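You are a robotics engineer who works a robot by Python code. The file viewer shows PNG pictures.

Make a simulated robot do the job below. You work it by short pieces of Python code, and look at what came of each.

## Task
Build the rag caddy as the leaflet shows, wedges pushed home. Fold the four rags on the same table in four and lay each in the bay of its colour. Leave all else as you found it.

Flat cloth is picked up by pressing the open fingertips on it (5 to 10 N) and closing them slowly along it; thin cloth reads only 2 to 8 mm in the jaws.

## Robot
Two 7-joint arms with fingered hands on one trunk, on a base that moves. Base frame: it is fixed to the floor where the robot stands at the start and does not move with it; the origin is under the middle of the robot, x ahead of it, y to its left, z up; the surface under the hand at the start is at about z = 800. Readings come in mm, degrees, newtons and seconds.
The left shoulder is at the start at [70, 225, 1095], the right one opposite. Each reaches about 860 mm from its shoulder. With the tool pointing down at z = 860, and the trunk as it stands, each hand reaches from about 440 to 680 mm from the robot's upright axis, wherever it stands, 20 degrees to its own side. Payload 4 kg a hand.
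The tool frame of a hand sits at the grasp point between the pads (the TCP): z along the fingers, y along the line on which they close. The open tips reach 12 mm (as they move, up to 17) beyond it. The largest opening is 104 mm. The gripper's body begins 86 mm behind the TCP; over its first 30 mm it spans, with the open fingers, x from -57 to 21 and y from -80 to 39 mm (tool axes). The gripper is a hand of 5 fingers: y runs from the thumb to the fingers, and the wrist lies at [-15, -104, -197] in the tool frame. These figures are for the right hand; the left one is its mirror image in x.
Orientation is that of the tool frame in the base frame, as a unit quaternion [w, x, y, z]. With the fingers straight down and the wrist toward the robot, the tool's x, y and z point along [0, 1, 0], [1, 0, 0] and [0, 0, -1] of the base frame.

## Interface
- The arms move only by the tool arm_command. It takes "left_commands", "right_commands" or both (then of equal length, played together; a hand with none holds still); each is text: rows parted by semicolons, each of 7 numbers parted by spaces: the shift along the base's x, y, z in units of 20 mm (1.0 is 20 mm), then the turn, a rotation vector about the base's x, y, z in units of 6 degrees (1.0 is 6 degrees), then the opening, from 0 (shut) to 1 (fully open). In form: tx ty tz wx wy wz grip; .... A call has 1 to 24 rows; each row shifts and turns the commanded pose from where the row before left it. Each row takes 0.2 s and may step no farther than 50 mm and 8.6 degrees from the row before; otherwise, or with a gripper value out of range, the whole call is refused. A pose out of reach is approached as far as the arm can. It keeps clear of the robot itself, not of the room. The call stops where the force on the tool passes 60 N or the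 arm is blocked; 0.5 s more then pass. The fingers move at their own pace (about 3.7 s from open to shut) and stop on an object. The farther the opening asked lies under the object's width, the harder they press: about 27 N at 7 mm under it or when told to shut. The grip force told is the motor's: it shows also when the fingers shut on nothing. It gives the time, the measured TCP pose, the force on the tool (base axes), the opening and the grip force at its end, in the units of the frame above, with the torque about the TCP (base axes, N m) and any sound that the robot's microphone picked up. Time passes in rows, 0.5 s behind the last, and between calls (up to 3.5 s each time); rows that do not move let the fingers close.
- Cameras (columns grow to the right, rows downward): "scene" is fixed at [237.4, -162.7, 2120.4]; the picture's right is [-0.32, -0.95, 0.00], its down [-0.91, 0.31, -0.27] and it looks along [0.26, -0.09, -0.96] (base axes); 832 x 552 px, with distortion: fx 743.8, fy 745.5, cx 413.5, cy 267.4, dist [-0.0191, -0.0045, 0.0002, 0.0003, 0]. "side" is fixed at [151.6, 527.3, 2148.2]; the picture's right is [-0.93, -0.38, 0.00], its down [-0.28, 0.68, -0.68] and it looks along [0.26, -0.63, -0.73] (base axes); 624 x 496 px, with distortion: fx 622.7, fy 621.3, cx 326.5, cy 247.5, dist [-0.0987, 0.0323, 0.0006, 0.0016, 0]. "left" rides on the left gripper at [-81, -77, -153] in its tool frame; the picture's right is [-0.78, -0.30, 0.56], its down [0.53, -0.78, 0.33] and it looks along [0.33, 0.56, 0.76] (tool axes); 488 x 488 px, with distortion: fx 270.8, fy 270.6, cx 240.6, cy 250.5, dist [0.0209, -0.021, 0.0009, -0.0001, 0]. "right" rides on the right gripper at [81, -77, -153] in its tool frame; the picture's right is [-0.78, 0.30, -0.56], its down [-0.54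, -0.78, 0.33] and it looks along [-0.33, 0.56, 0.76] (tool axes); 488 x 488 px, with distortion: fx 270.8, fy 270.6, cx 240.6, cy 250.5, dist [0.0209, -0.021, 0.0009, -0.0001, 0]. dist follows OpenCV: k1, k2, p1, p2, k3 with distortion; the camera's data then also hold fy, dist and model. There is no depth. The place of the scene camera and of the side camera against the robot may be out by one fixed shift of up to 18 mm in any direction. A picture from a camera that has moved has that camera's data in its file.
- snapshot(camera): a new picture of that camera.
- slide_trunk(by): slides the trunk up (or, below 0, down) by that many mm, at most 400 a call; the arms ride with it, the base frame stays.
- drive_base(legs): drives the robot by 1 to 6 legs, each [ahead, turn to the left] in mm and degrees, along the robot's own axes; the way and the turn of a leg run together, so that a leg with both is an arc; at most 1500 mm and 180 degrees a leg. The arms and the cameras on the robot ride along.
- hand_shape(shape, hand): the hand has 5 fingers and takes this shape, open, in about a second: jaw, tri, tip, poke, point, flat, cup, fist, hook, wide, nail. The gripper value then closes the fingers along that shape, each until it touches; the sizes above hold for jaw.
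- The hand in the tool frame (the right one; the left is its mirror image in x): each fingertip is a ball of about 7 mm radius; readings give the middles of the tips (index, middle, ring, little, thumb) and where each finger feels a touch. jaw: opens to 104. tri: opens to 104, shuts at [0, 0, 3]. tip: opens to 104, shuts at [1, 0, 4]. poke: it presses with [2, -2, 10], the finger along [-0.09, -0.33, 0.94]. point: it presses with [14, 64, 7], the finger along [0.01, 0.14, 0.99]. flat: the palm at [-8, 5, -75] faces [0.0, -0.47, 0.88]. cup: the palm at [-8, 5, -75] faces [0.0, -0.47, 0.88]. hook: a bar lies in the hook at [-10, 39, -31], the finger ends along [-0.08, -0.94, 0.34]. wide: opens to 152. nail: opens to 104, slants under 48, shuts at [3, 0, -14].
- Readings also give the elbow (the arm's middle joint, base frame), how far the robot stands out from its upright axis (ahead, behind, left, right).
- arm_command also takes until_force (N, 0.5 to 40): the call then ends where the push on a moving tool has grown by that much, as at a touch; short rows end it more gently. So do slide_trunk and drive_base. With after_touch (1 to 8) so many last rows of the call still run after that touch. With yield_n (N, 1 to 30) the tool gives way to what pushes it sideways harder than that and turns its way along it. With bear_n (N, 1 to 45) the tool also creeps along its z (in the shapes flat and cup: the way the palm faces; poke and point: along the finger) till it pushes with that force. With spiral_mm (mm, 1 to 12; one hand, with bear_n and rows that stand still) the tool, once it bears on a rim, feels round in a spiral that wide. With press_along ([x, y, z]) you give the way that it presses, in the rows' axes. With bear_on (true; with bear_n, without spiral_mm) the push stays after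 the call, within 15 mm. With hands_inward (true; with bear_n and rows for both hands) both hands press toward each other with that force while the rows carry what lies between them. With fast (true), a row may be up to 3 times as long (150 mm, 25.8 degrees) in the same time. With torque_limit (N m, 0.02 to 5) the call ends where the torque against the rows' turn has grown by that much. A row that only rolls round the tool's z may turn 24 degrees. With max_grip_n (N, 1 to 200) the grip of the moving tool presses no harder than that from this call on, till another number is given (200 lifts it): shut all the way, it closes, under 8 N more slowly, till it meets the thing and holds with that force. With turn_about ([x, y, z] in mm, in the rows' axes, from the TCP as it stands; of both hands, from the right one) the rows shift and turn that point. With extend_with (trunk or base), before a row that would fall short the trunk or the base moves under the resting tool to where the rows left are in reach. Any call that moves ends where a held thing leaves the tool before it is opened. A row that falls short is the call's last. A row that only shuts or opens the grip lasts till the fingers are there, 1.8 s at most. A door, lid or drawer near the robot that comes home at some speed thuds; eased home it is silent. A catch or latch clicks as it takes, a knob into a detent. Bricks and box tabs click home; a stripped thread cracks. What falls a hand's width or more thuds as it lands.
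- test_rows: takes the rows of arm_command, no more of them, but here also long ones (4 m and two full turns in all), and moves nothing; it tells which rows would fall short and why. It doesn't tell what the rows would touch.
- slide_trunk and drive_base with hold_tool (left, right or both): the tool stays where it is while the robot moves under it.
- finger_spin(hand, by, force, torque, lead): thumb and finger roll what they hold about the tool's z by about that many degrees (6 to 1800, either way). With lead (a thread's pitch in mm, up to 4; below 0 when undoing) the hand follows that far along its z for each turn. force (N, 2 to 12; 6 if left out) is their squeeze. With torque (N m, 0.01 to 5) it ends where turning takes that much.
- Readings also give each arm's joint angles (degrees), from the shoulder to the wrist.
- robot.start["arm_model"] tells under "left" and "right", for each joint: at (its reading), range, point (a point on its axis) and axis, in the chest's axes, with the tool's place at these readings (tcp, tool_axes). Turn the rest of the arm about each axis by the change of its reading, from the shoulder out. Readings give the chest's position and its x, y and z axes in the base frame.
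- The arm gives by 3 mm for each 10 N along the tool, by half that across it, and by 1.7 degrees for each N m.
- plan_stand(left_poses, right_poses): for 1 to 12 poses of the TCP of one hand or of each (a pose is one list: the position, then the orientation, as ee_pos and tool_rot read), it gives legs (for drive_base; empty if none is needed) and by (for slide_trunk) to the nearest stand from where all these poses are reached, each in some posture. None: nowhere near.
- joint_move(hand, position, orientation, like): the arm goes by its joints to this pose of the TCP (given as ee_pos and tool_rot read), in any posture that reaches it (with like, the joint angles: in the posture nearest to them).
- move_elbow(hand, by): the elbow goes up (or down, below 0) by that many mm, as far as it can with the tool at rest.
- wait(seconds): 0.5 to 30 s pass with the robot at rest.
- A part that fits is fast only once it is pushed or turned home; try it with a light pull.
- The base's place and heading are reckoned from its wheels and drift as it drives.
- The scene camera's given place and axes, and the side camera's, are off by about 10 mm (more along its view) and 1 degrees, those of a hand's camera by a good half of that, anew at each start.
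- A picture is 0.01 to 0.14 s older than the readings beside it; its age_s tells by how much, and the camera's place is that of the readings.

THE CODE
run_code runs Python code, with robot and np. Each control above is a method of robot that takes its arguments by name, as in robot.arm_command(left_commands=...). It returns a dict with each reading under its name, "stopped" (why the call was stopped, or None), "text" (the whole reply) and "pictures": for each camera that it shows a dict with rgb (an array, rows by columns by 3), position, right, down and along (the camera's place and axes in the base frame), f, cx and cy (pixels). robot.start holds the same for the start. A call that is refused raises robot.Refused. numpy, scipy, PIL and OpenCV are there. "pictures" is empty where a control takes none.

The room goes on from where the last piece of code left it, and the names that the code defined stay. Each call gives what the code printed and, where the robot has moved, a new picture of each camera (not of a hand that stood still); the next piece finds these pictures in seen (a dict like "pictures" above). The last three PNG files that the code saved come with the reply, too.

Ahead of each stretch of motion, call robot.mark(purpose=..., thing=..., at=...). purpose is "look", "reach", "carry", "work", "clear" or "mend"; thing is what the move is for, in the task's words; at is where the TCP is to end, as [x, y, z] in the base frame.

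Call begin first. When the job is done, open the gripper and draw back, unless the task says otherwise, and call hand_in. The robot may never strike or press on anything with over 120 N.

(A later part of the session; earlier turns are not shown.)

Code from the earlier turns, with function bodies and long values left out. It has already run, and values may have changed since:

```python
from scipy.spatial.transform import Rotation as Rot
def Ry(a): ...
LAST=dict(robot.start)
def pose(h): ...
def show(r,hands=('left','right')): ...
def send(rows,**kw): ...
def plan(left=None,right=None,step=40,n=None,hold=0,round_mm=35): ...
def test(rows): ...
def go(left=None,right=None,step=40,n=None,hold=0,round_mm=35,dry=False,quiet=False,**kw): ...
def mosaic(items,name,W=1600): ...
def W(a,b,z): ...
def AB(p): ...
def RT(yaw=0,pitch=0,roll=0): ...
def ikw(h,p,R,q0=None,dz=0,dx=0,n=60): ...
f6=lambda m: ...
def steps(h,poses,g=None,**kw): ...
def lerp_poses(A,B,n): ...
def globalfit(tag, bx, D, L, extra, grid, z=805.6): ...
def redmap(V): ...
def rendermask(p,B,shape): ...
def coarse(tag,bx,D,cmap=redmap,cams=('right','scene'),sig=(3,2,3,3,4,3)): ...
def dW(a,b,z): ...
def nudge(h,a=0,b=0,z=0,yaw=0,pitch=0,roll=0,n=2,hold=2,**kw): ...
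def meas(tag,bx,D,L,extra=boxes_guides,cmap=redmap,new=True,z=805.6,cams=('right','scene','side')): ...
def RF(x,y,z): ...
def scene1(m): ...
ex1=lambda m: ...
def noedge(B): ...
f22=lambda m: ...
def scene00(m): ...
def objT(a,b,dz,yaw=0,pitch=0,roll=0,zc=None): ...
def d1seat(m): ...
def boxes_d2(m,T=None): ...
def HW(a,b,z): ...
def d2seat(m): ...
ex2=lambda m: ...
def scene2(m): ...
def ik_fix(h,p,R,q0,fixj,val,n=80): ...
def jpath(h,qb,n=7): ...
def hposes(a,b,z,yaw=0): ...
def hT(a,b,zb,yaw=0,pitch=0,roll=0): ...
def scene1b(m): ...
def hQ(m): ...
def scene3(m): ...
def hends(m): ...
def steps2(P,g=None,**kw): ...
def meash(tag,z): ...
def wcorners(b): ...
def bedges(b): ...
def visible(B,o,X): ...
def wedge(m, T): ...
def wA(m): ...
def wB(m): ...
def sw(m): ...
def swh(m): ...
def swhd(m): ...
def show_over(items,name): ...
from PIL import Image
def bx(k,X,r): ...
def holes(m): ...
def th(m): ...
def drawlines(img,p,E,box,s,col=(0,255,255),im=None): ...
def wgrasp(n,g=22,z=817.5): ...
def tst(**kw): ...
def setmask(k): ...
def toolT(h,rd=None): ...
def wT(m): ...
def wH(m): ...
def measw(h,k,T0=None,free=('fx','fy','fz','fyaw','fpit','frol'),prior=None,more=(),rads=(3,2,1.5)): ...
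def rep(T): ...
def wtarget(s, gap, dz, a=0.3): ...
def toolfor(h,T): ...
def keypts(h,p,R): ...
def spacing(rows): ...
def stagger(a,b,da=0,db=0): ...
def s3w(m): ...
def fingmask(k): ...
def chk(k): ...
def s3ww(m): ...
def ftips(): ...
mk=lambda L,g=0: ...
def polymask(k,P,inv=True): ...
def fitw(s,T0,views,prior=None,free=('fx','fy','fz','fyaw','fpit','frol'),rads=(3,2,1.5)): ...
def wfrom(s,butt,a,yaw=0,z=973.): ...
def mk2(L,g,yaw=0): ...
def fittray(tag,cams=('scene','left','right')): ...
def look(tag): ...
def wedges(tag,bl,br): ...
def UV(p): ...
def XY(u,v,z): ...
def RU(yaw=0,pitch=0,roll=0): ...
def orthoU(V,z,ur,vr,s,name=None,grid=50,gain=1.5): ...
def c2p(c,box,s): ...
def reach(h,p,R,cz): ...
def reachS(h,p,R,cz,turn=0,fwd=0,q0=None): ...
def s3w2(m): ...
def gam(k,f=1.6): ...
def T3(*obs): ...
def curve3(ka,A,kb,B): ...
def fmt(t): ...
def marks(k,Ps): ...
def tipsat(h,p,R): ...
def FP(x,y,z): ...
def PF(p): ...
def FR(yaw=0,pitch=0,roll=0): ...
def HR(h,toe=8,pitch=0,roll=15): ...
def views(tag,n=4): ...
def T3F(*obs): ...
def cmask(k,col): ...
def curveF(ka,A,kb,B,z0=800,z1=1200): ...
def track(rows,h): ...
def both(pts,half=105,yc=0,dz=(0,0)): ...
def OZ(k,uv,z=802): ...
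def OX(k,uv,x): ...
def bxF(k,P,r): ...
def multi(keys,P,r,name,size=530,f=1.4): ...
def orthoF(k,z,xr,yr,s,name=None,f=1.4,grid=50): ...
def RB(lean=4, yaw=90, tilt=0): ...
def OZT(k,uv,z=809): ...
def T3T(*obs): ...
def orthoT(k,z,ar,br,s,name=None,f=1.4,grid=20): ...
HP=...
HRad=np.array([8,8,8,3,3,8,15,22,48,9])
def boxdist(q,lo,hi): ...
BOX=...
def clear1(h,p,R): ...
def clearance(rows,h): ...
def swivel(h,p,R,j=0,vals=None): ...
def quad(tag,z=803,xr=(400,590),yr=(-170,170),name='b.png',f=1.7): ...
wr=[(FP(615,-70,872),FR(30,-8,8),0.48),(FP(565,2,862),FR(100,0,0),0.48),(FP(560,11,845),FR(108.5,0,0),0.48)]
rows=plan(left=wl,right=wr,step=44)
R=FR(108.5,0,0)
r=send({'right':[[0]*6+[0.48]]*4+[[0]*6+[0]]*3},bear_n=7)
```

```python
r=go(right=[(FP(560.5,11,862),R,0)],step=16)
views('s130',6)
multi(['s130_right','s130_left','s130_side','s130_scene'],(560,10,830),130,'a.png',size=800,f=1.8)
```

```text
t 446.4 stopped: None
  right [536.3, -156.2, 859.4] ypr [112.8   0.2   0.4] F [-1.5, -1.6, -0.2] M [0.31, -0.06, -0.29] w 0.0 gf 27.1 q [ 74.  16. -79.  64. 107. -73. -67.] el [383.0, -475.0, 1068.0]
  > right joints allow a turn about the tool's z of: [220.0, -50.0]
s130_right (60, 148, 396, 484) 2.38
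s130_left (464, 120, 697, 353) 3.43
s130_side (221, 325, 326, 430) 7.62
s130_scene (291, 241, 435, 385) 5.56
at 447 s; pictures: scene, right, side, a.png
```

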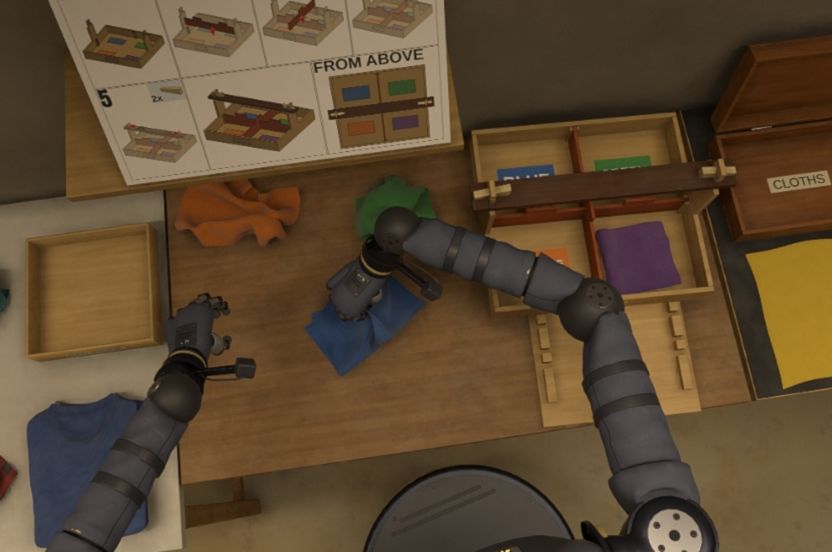

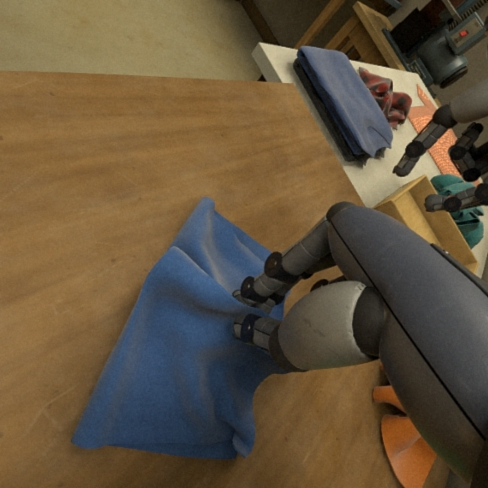

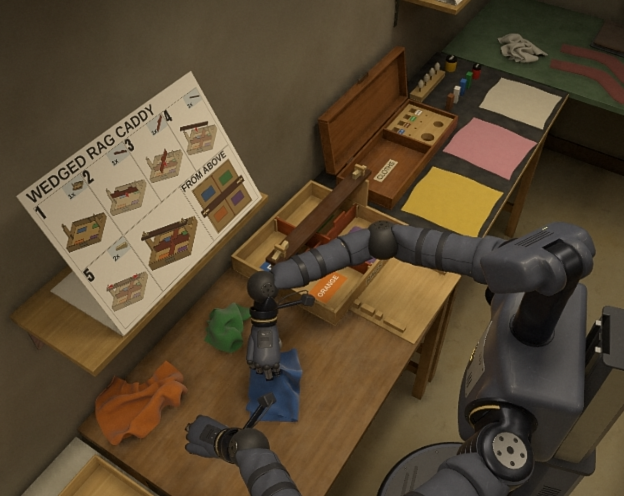

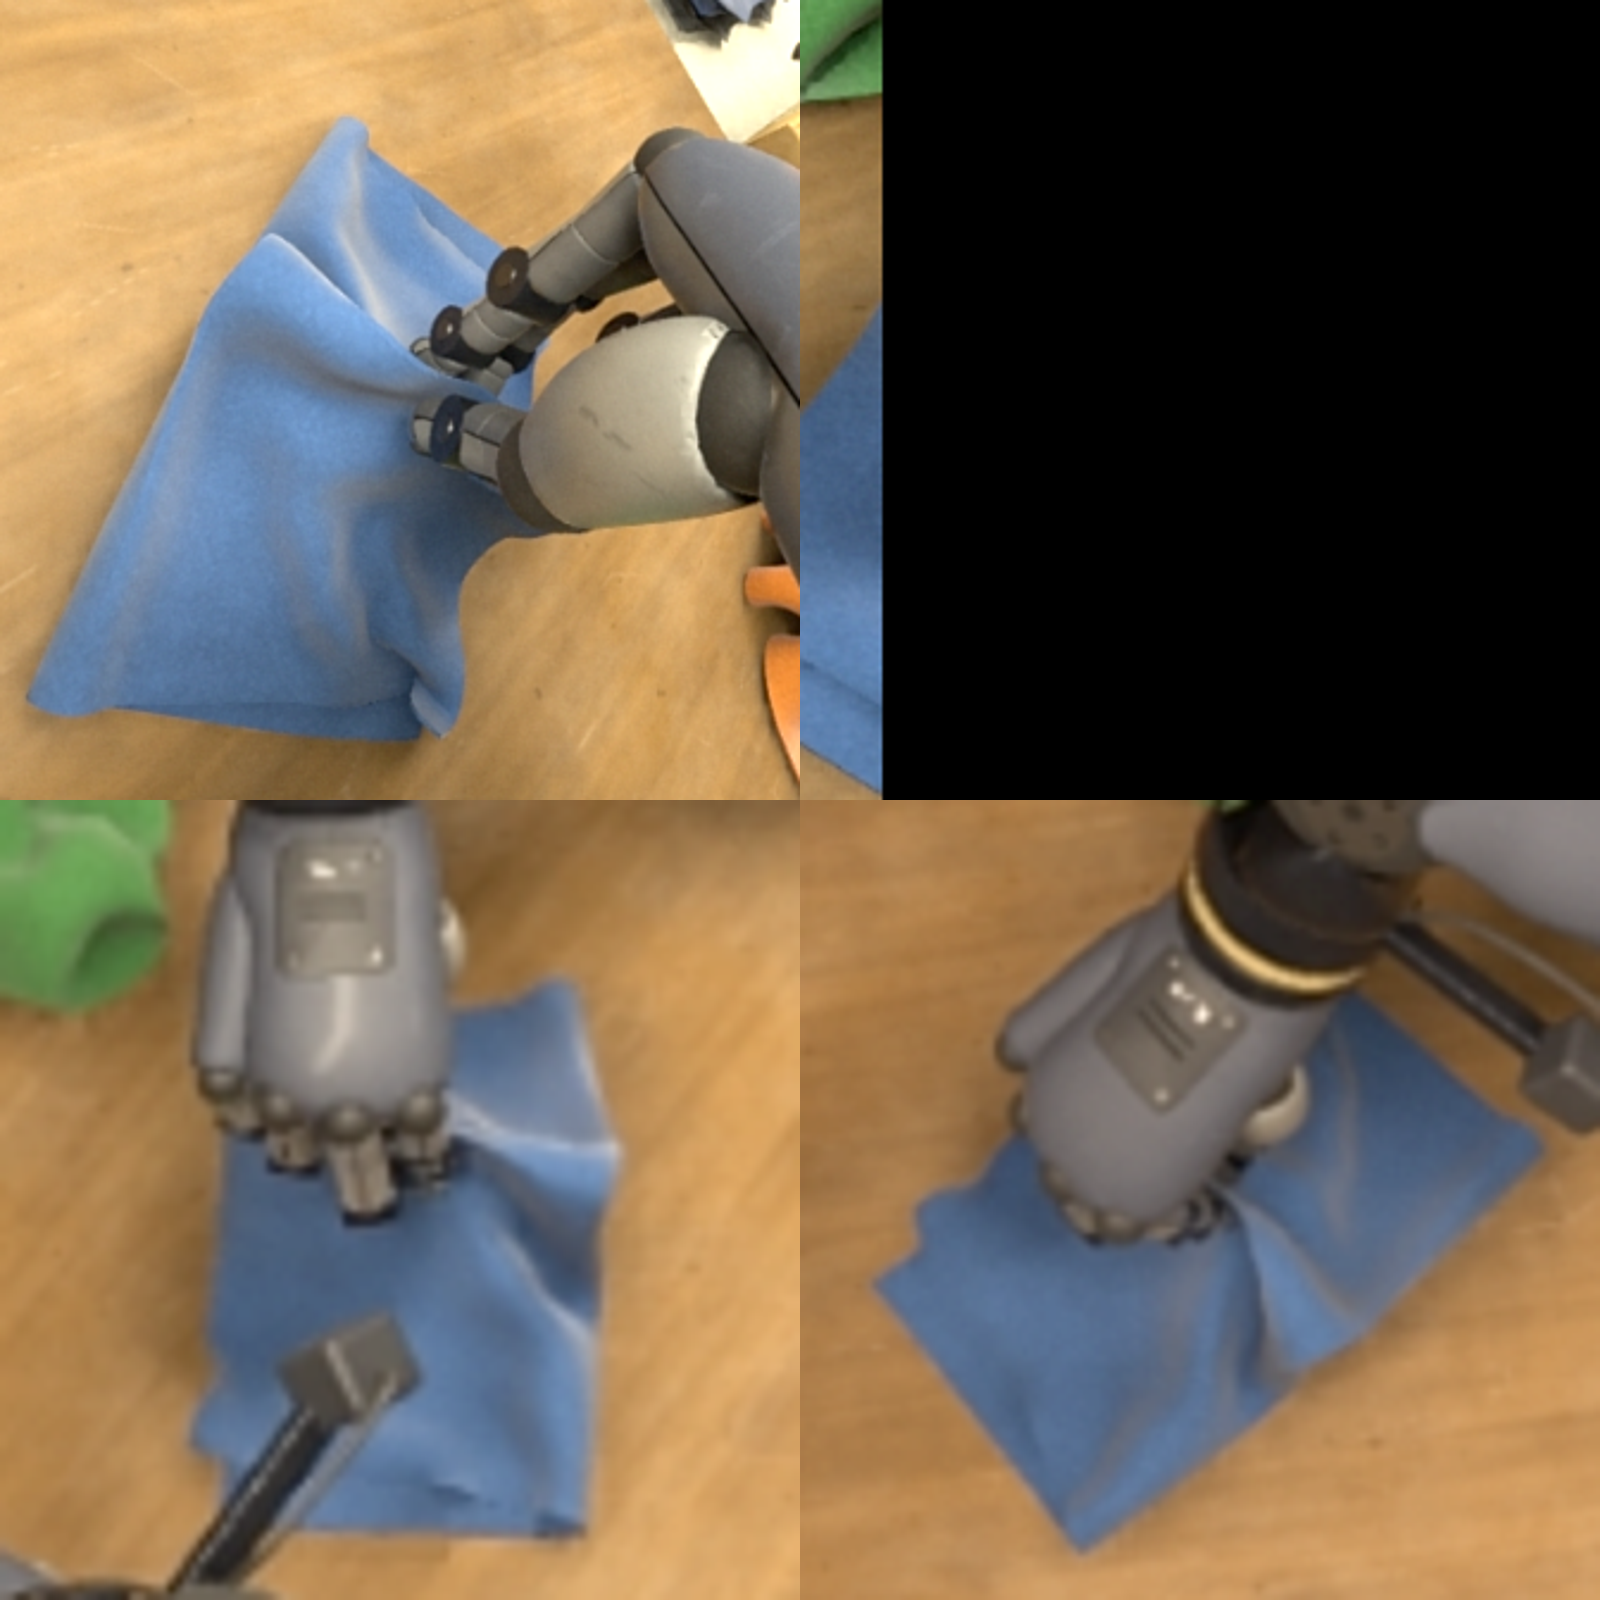

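```python
quad('s130',z=803,xr=(430,690),yr=(-170,190))
Image.fromarray(np.hstack([gam('s130_left',1.8),gam('s130_right',1.6)])).resize((1600,800),Image.LANCZOS).save('c.png')
```

```text
at 447 s; pictures: b.png, c.png
```

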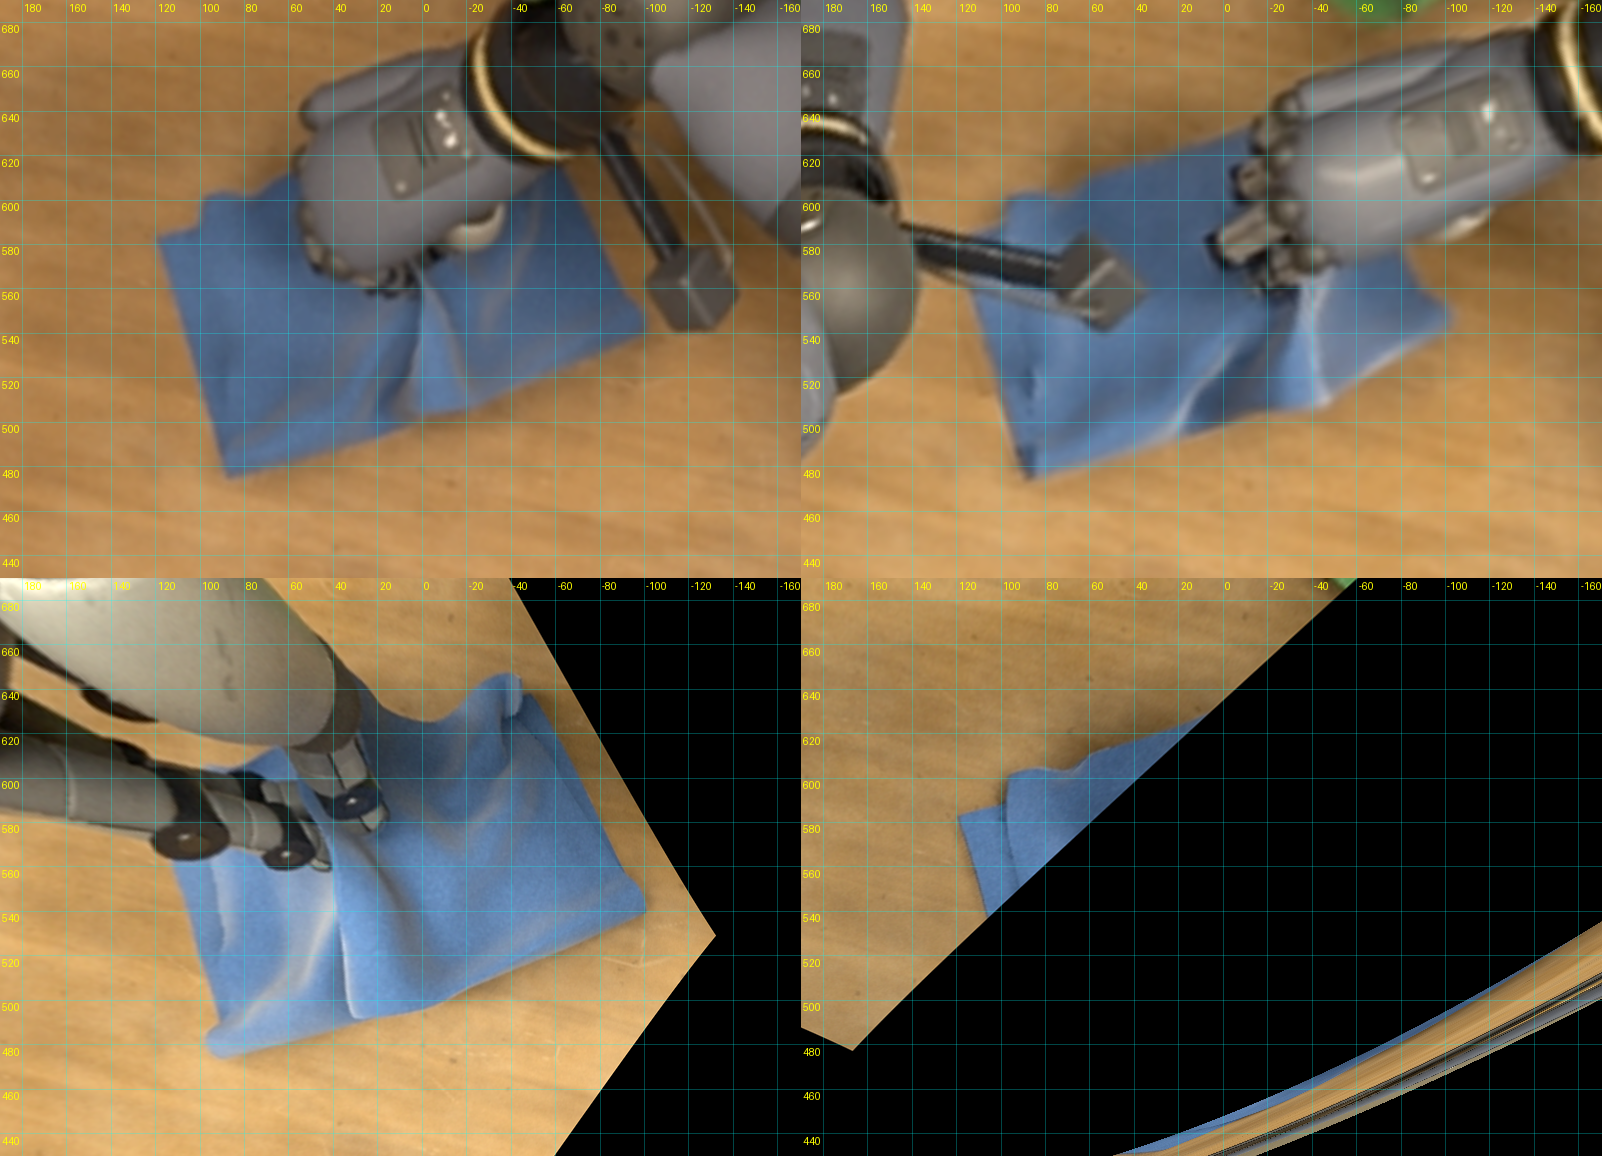

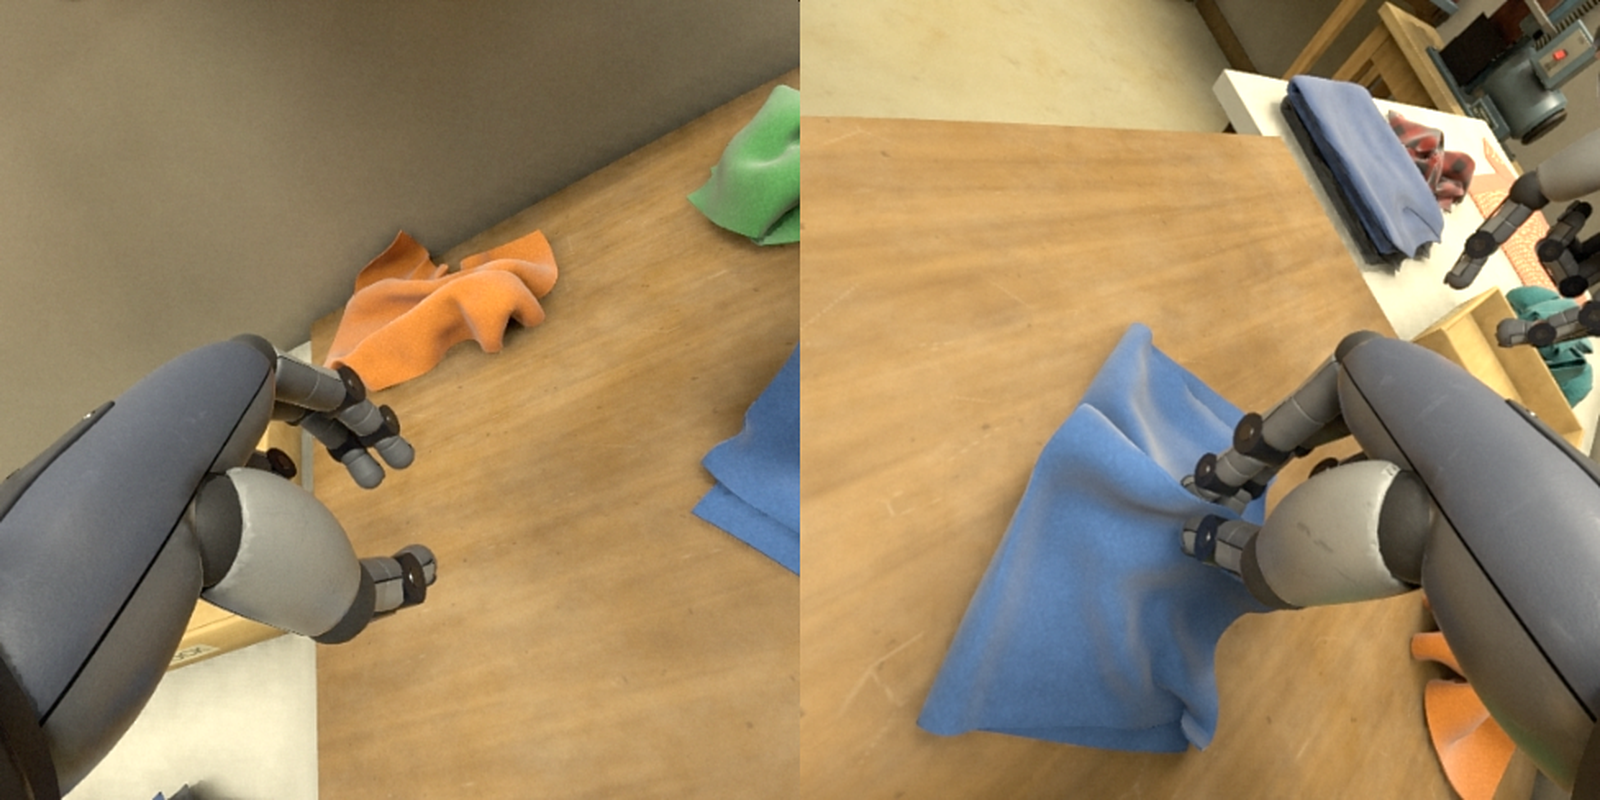

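```python
r=go(right=[(FP(560.5,11,950),R,0)],step=20)
views('s131',2); views('s131',6)
multi(['s131_right','s131_side','s131_scene'],(560,10,890),130,'a.png',size=530,f=1.8)
Image.fromarray(np.hstack([gam('s131_left',1.8),gam('s131_right',1.6)])).resize((1600,800),Image.LANCZOS).save('c.png')
```

```text
t 448.2 stopped: None
  right [537.6, -156.8, 950.0] ypr [112.3  -0.2  -0. ] F [-1.2, -1.2, -2.6] M [0.36, 0.03, -0.22] w 0.0 gf 26.5 q [ 82.  17. -76.  67. 110. -78. -61.] el [390.0, -482.0, 1110.0]
  > right joints allow a turn about the tool's z of: [230.0, -60.0]
s131_right (59, 170, 358, 469) 1.77
s131_side (218, 310, 326, 418) 4.91
s131_scene (285, 230, 436, 381) 3.51
at 449 s; pictures: scene, right, side, a.png, c.png
```

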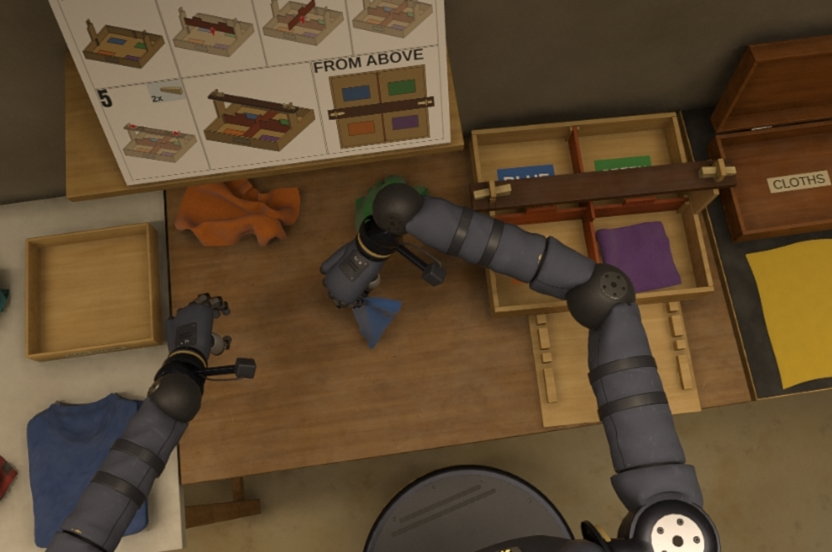

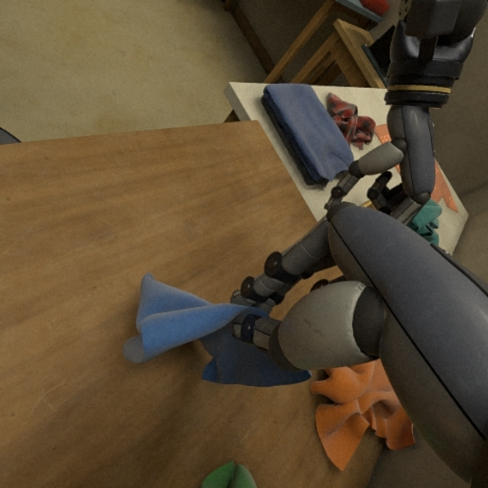

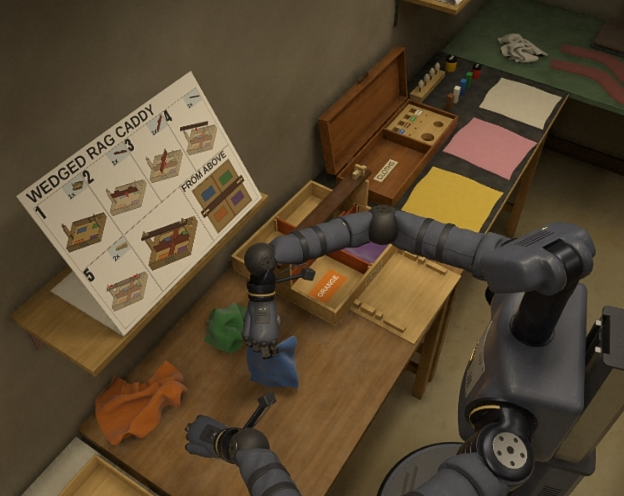

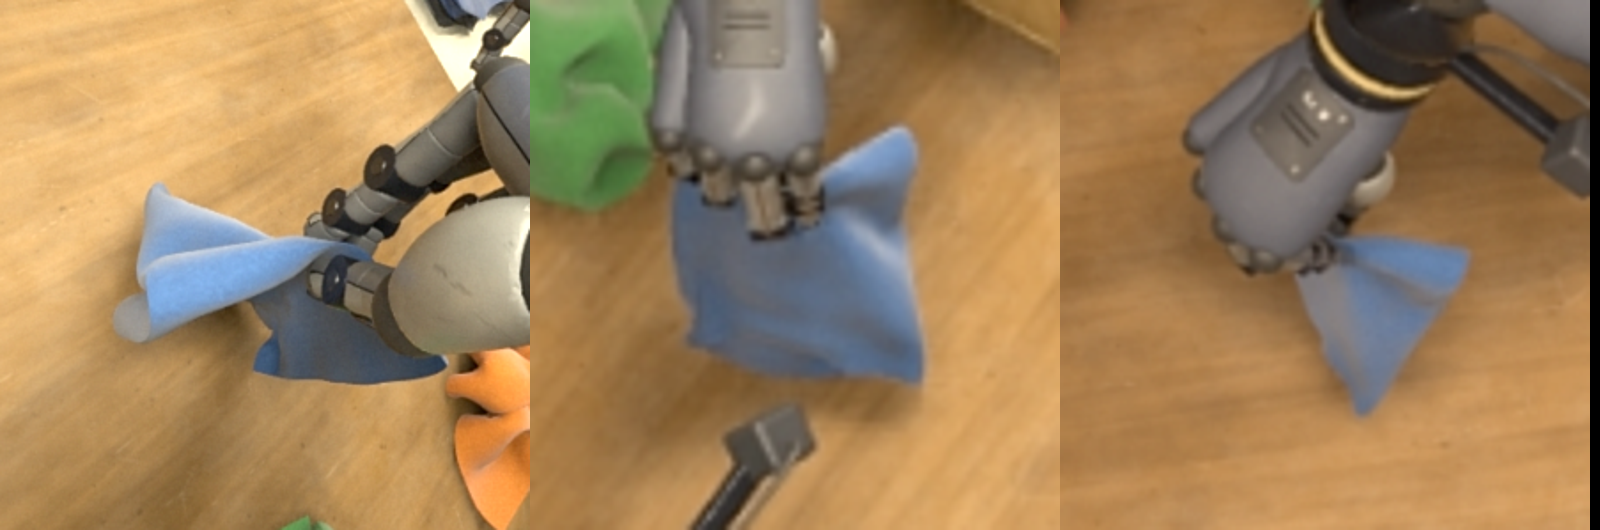

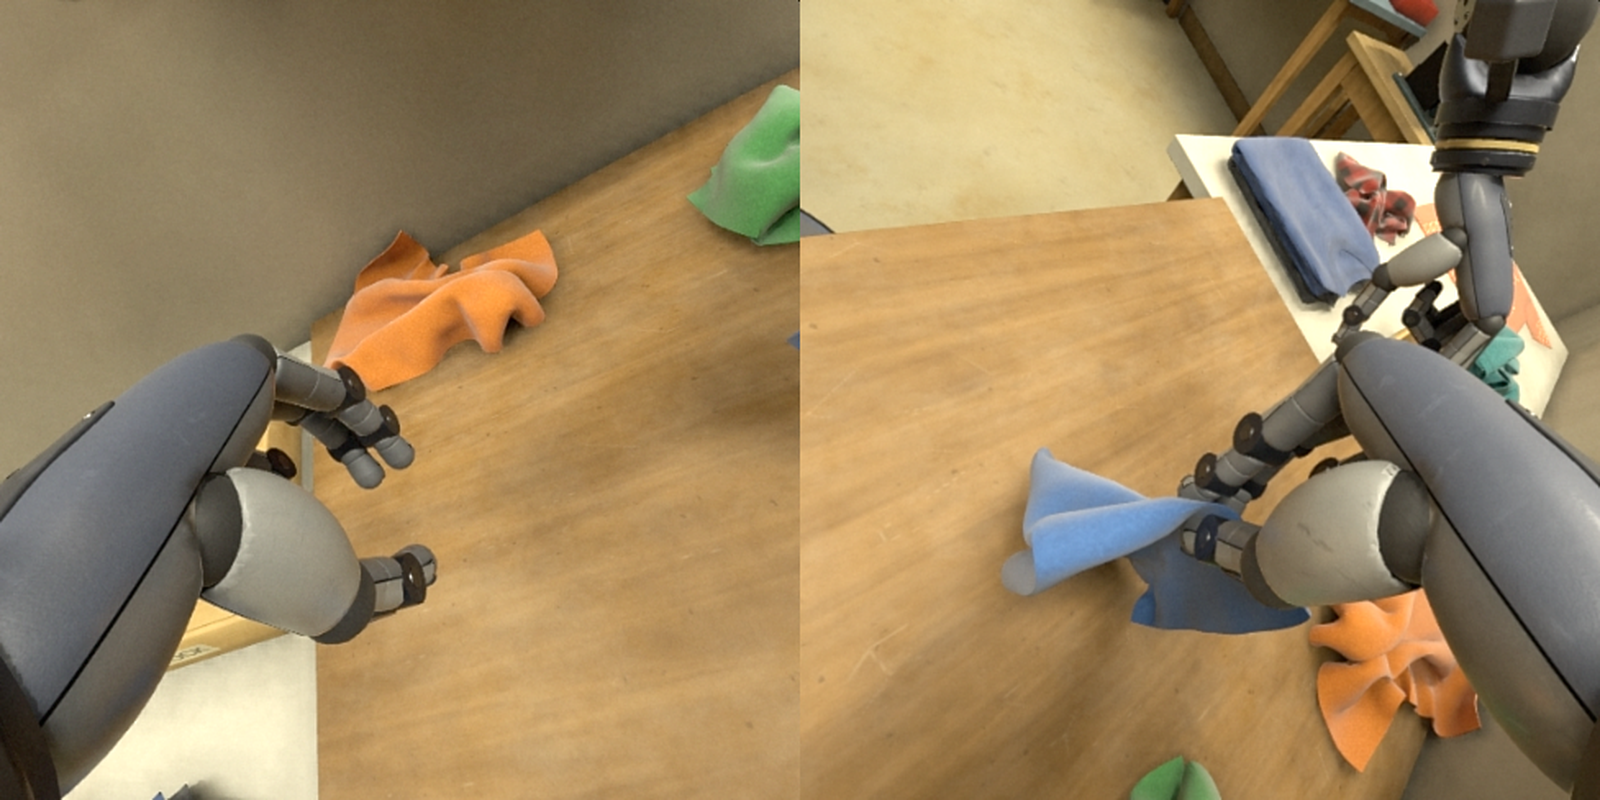

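```python
mosaic([(gam('s131_scene',1.5),(420,110,500,190),10),(gam('s131_side',1.5),(225,160,305,240),10)],'a.png')
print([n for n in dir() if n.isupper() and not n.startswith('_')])
print(BOX); print(HP,HRad)
print(UV(W(0,0,0)),UV(W(175,194,0)),UV(W(175,-194,0)))
```

```text
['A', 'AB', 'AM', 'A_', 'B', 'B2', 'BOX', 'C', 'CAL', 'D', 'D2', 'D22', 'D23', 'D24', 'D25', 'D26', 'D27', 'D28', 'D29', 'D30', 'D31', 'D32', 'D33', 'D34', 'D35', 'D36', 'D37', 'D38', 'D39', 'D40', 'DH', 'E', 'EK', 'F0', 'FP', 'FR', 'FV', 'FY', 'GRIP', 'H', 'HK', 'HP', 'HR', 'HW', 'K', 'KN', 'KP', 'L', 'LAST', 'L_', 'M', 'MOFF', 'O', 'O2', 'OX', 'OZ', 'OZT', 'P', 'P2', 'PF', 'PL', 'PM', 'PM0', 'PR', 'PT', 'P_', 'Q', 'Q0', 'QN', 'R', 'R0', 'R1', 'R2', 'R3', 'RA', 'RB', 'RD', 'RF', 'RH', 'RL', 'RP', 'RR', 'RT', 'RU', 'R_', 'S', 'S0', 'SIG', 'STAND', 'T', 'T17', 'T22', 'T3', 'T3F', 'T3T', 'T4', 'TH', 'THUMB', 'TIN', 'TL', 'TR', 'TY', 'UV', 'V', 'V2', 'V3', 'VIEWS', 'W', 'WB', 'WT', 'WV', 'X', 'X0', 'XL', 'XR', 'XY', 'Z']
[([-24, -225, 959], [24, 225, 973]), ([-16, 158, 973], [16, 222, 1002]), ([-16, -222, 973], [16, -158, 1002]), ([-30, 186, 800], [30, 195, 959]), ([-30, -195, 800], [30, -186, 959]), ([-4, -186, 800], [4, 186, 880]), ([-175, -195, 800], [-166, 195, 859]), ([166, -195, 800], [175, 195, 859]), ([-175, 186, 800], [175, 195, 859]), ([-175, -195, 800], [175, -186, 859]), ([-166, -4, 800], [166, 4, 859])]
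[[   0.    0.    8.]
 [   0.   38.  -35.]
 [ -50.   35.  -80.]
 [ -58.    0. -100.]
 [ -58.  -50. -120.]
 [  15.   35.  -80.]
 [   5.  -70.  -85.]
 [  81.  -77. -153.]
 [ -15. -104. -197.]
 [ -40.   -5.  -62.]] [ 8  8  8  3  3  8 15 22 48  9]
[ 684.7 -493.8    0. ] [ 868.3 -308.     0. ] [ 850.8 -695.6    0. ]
at 449 s; pictures: a.png
```

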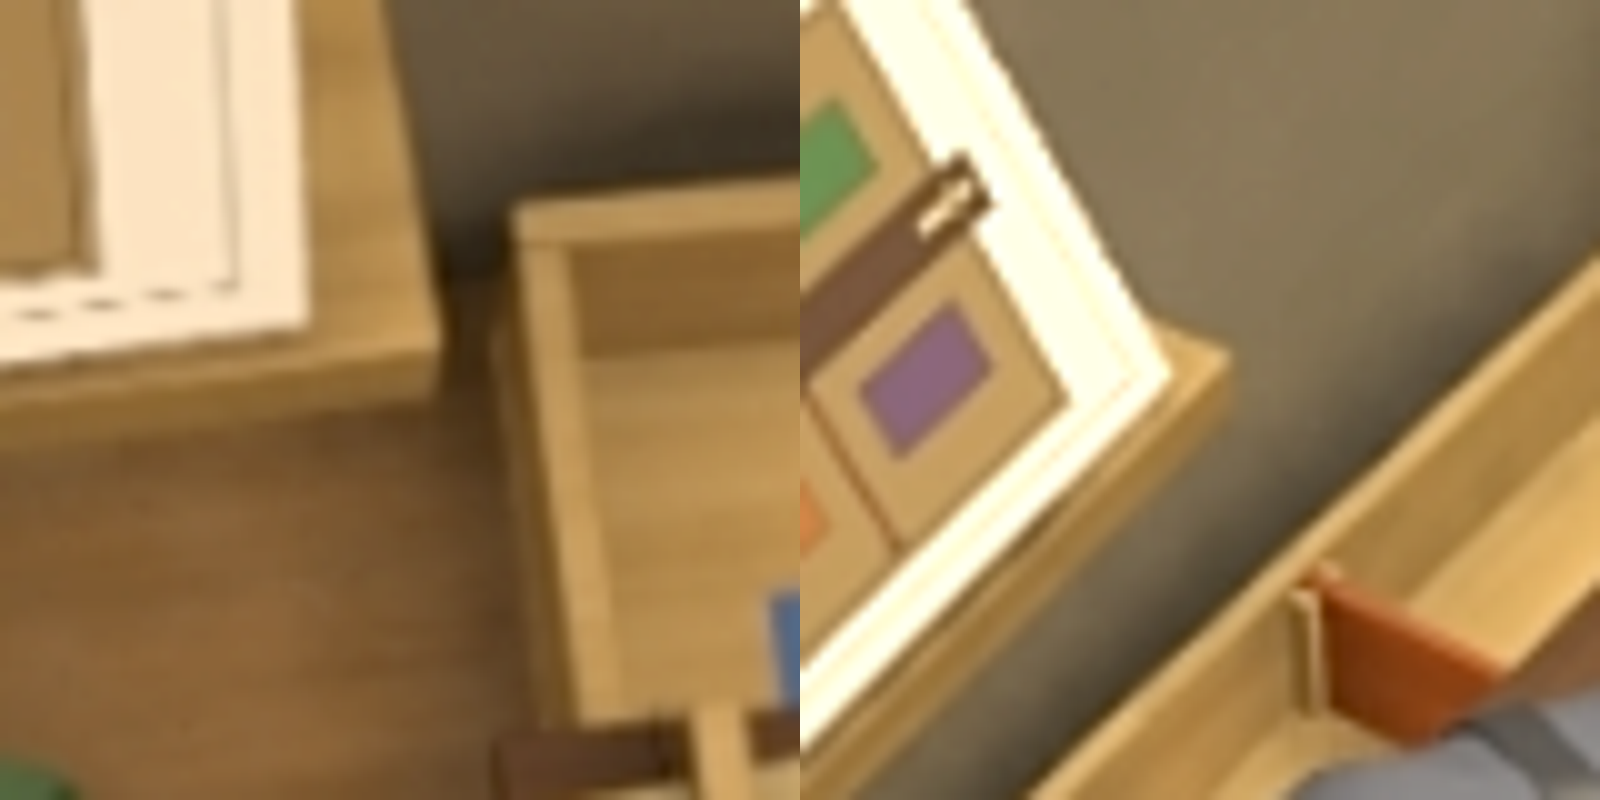

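```python
print(T3T(('s131_scene',(420+44.0-0.5,110+34.3-0.5)),('s131_side',(225+43.0-0.5,160+35.5-0.5))))
print(T3T(('s131_scene',(420+30.8-0.5,110+32.8-0.5)),('s131_side',(225+37.2-0.5,160+37.5-0.5))))
# packet corners
def tl(P):
    p,R=pose('right'); return np.round(R.T@(FP(*P)-p))
def px(b,s,u,v): return (b[0]+u/s-0.5,b[1]+v/s-0.5)
br=(59,170);bs=(218,310);bc=(285,230)
x=T3F(('s131_right',px(br,1.77,158,183)),('s131_side',px(bs,4.91,922-530,382)),('s131_scene',px(bc,3.51,1365-1060,415))); print(x)
x2=T3F(('s131_right',px(br,1.77,148,300)),('s131_side',px(bs,4.91,905-530,130)),('s131_scene',px(bc,3.51,1468-1060,253))); print(x2)
```

```text
(array([ -28.4,  254.2, 1236.8]), [0.3, 0.3])
(array([ -27.3,  271.9, 1243.6]), [0.7, 0.7])
(array([496.2,  20.8, 837.5]), [1.0, 0.6, 1.4])
(array([526. , -49.8, 941.7]), [3.2, 1.2, 3.6])
at 449 s; pictures: none, as the robot has not moved
```

```python
print(AB(pose('right')[0]))
BOX_ALL=BOX+[([-28,254,1213],[230,1000,1700]),([195,-1000,700],[300,1000,1700])]
def clear2(rows,h,boxes=None):
    boxes=boxes or BOX_ALL
    p,R=pose(h); out=[]
    for r_ in rows[h]:
        p=p+np.array(r_[:3])*20; R=Rot.from_rotvec(np.radians(np.array(r_[3:6])*6)).as_matrix()@R
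        P=HP*([-1,1,1] if h=='left' else [1,1,1]); best=(1e9,)
        for i,(q,rad) in enumerate(zip(P,HRad)):
            q=AB(p+R@q)
            for j,(lo,hi) in enumerate(boxes):
                d=boxdist(q,lo,hi)-rad
                if d<best[0]: best=(int(d),i,j)
        out.append(best)
    return out
wA=[(W(-150,320,990),RT(70),0),(W(-135,170,1085),RT(20),0),(W(-70,95,1135),RT(0),0),(W(84,92,1135),RT(0,5),0),(W(86,92,1020),RT(0,10),0)]
rows=plan(right=wA,step=40,round_mm=60)
print(len(rows['right'])); print(test(rows)); print(clear2(rows,'right'))
for P_,R_ in [(W(84,92,1135),RT(0,5)),(W(86,92,1020),RT(0,10)),(W(50,92,935),RT(0,30)),(W(128,92,858),RT(0,10))]:
    print(ikw('right',P_,R_,q0=[60,40,-77,96,30,-51,65]))
```

```text
[-147.6  424.6  950. ]
26
every row is in reach
right fingertips at the last pose, as now bent (base frame): [[697.0, -525.0, 1015.0], [693.0, -541.0, 1015.0], [696.0, -559.0, 1085.0], [693.0, -570.0, 1090.0], [681.0, -531.0, 1018.0]]
[(35, 8, 11), (39, 8, 11), (45, 8, 11), (52, 8, 11), (62, 8, 11), (73, 8, 11), (85, 8, 11), (99, 8, 11), (112, 8, 11), (117, 3, 11), (111, 2, 11), (102, 2, 11), (102, 2, 11), (103, 5, 11), (99, 5, 11), (97, 5, 11), (107, 5, 11), (121, 7, 11), (95, 7, 11), (69, 7, 11), (58, 7, 11), (58, 7, 11), (58, 2, 12), (56, 2, 12), (53, 2, 12), (52, 2, 12)]
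(array([107. ,  41.9, -84.6,  58.2,  74.8, -83.8,  31.6]), np.float64(5.842458978313435e-13), np.float64(6.301969946068624e-14), np.float64(31.195221566856546), array([ 328. , -615. , 1229.3]))
(array([ 93.8,  43.6, -80.8,  60.5,  71.8, -78.9,  33.4]), np.float64(2.7408903977723625e-13), np.float64(1.3531481361367738e-14), np.float64(36.099178078359444), array([ 333.4, -622.3, 1171.5]))
(array([ 89.3,  36.3, -86.5,  44.2,  84.5, -85.4,  24.6]), np.float64(4.73031519081054e-13), np.float64(2.2890638488228563e-14), np.float64(29.617946148221193), array([ 356.9, -586.2, 1149.6]))
(array([ 76.7,  33.6, -74.2,  40.2,  65.4, -62.1,  25.2]), np.float64(2.604892696897332e-13), np.float64(3.348541315406171e-14), np.float64(38.23851165873196), array([ 357.1, -573.9, 1091.6]))
at 449 s; pictures: scene, side
```

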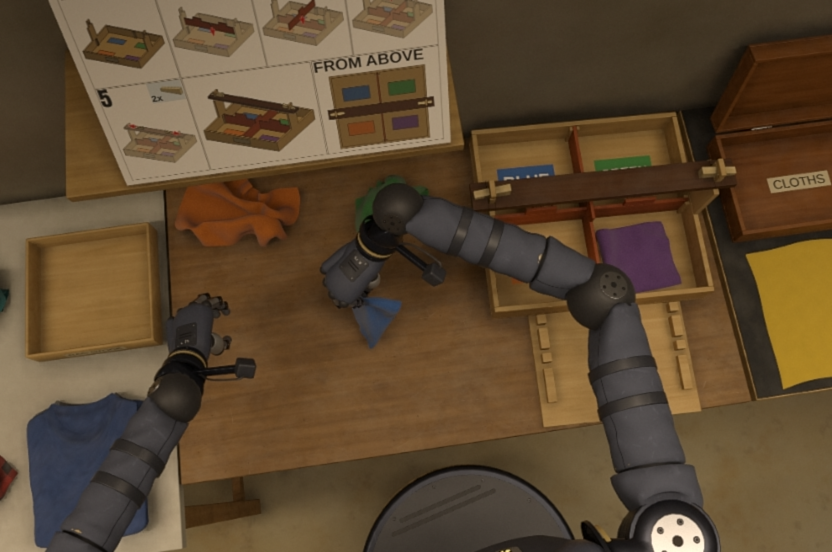

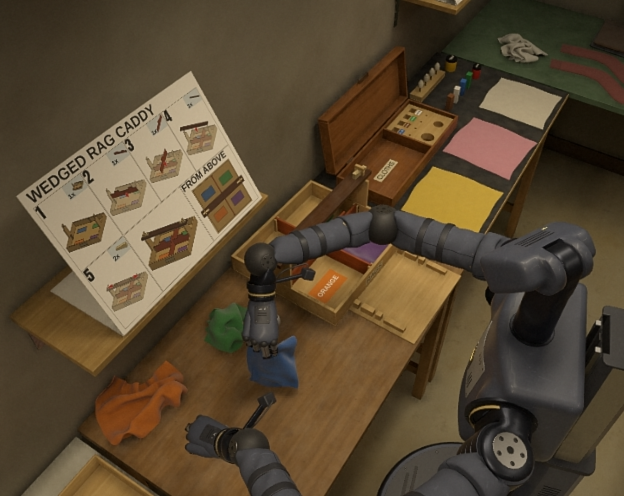

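```python
rows=plan(right=wA,n=24,round_mm=60)
print(max(np.linalg.norm(r_[:3])*20 for r_ in rows['right']),max(np.linalg.norm(r_[3:6])*6 for r_ in rows['right']))
robot.mark(purpose="carry",thing="blue rag",at=[float(x) for x in np.round(W(128,92,858))])
r=send(rows); show(r,['right']); print(AB(pose('right')[0]))
views('s132',2); views('s132',6)
P=PF(W(70,92,920))
multi(['s132_right','s132_side','s132_scene'],P,150,'a.png',size=530,f=1.8)
Image.fromarray(gam('s132_right',1.7)).resize((976,976),Image.LANCZOS).save('c.png')
```

```text
41.70650668996573 7.630793713944705
t 454.7 stopped: None
  right [694.1, -532.4, 1019.1] ypr [-12.   10.1   0.2] F [-1.2, -3.7, -1.5] M [0.57, -0.09, 0.25] w 0.0 gf 27.4 q [ 94.  44. -83.  61.  73. -78.  33.] el [332.0, -624.0, 1175.0]
  > right joints allow a turn about the tool's z of: [70.0, -60.0]
[  85.8   91.3 1019.1]
s132_right (41, 174, 338, 471) 1.78
s132_side (227, 179, 336, 288) 4.86
s132_scene (455, 79, 621, 245) 3.19
at 456 s; pictures: scene, right, side, a.png, c.png
```

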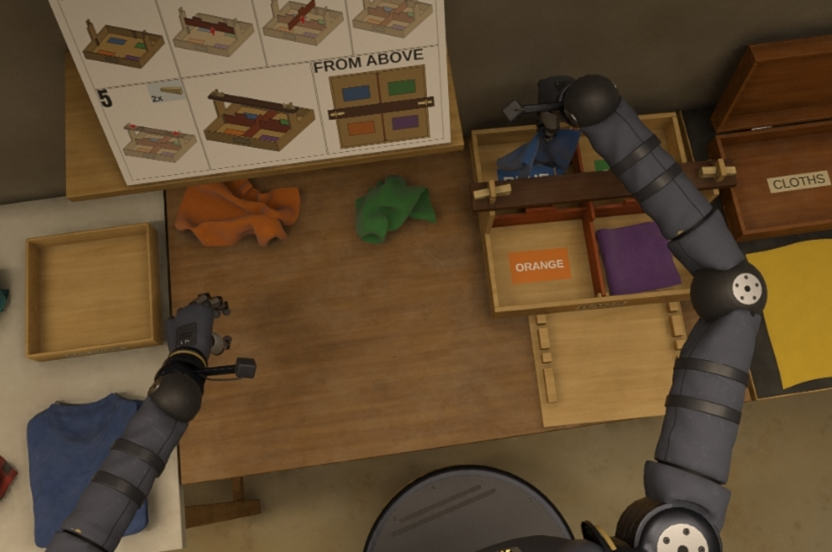

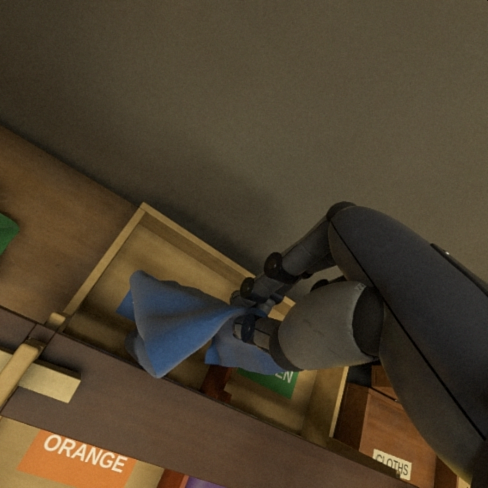

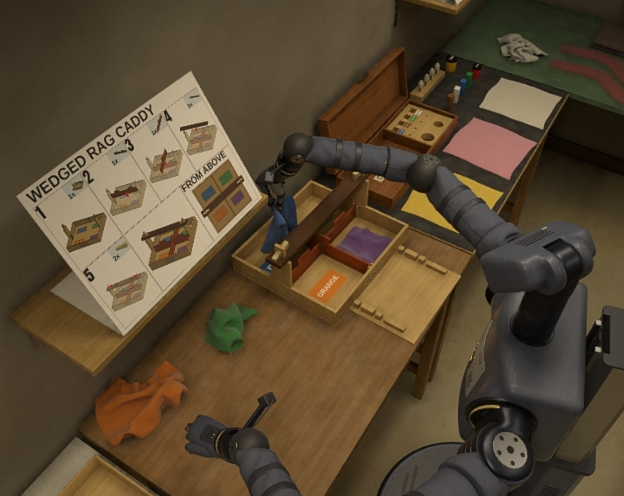

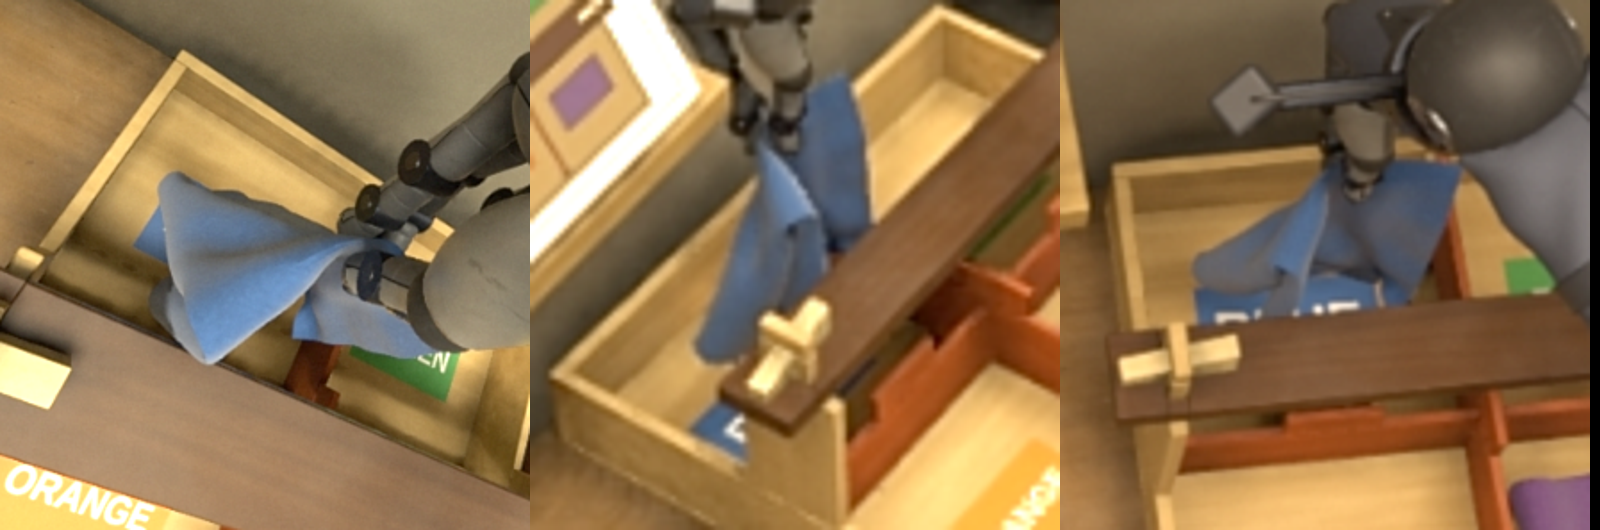

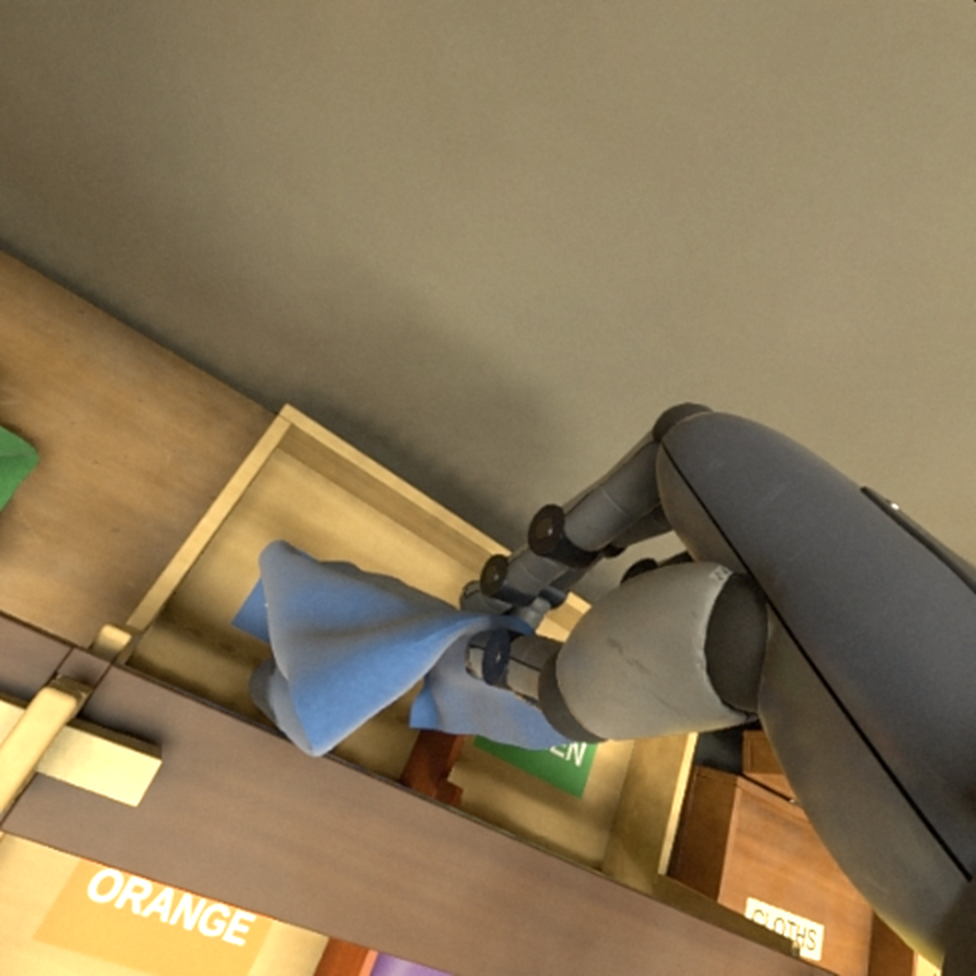

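```python
br=(41,174);bs=(227,179);bc=(455,79)
R_=lambda u,v:('s132_right',px(br,1.78,u,v)); S_=lambda u,v:('s132_side',px(bs,4.86,u-530,v)); C_=lambda u,v:('s132_scene',px(bc,3.19,u-1060,v))
print('LB finger',T3T(R_(168,180),S_(705,358),C_(1195,270)))
print('LT',T3T(R_(208,362),S_(805,218),C_(1278,265)))
print('LB thumb',T3T(R_(152,305),C_(1275,315)))
print('RT',T3T(S_(838,75),C_(1458,165)))
print('RB',T3T(R_(295,335),C_(1408,300),S_(860,248)))
```

```text
LB finger (array([ 88.4, 158.1, 893.2]), [1.3, 1.2, 1.9])
LT (array([  27.8,  135.2, 1024.3]), [6.0, 3.0, 4.3])
LB thumb (array([ 31.2, 135.5, 956. ]), [4.5, 4.5])
RT (array([  76.2,   39.8, 1024.5]), [0.4, 0.4])
RB (array([ 48.8,  55. , 917.1]), [4.5, 5.4, 4.2])
at 456 s; pictures: none, as the robot has not moved
```

```python
HP=np.vstack([HP,[[3,-22,-20],[8,-35,-45],[8,-45,-80],[0,-80,-116],[-10,-103,-127]]]); HRad=np.r_[HRad,[9,12,22,3,3]]
wB=[(W(88,95,972),RT(0,18),0),(W(78,96,950),RT(0,26),0),(W(60,96,930),RT(0,30),0)]
rows=plan(right=wB,step=20,round_mm=20)
print(len(rows['right'])); print(test(rows)); print(clear2(rows,'right'))
```

```text
8
every row is in reach
right fingertips at the last pose, as now bent (base frame): [[671.0, -515.0, 926.0], [666.0, -531.0, 926.0], [693.0, -553.0, 990.0], [691.0, -565.0, 995.0], [657.0, -521.0, 933.0]]
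[(49, 2, 12), (45, 2, 12), (41, 2, 12), (41, 2, 12), (36, 10, 0), (30, 10, 0), (22, 10, 0), (17, 10, 0)]
at 456 s; pictures: scene, side
```

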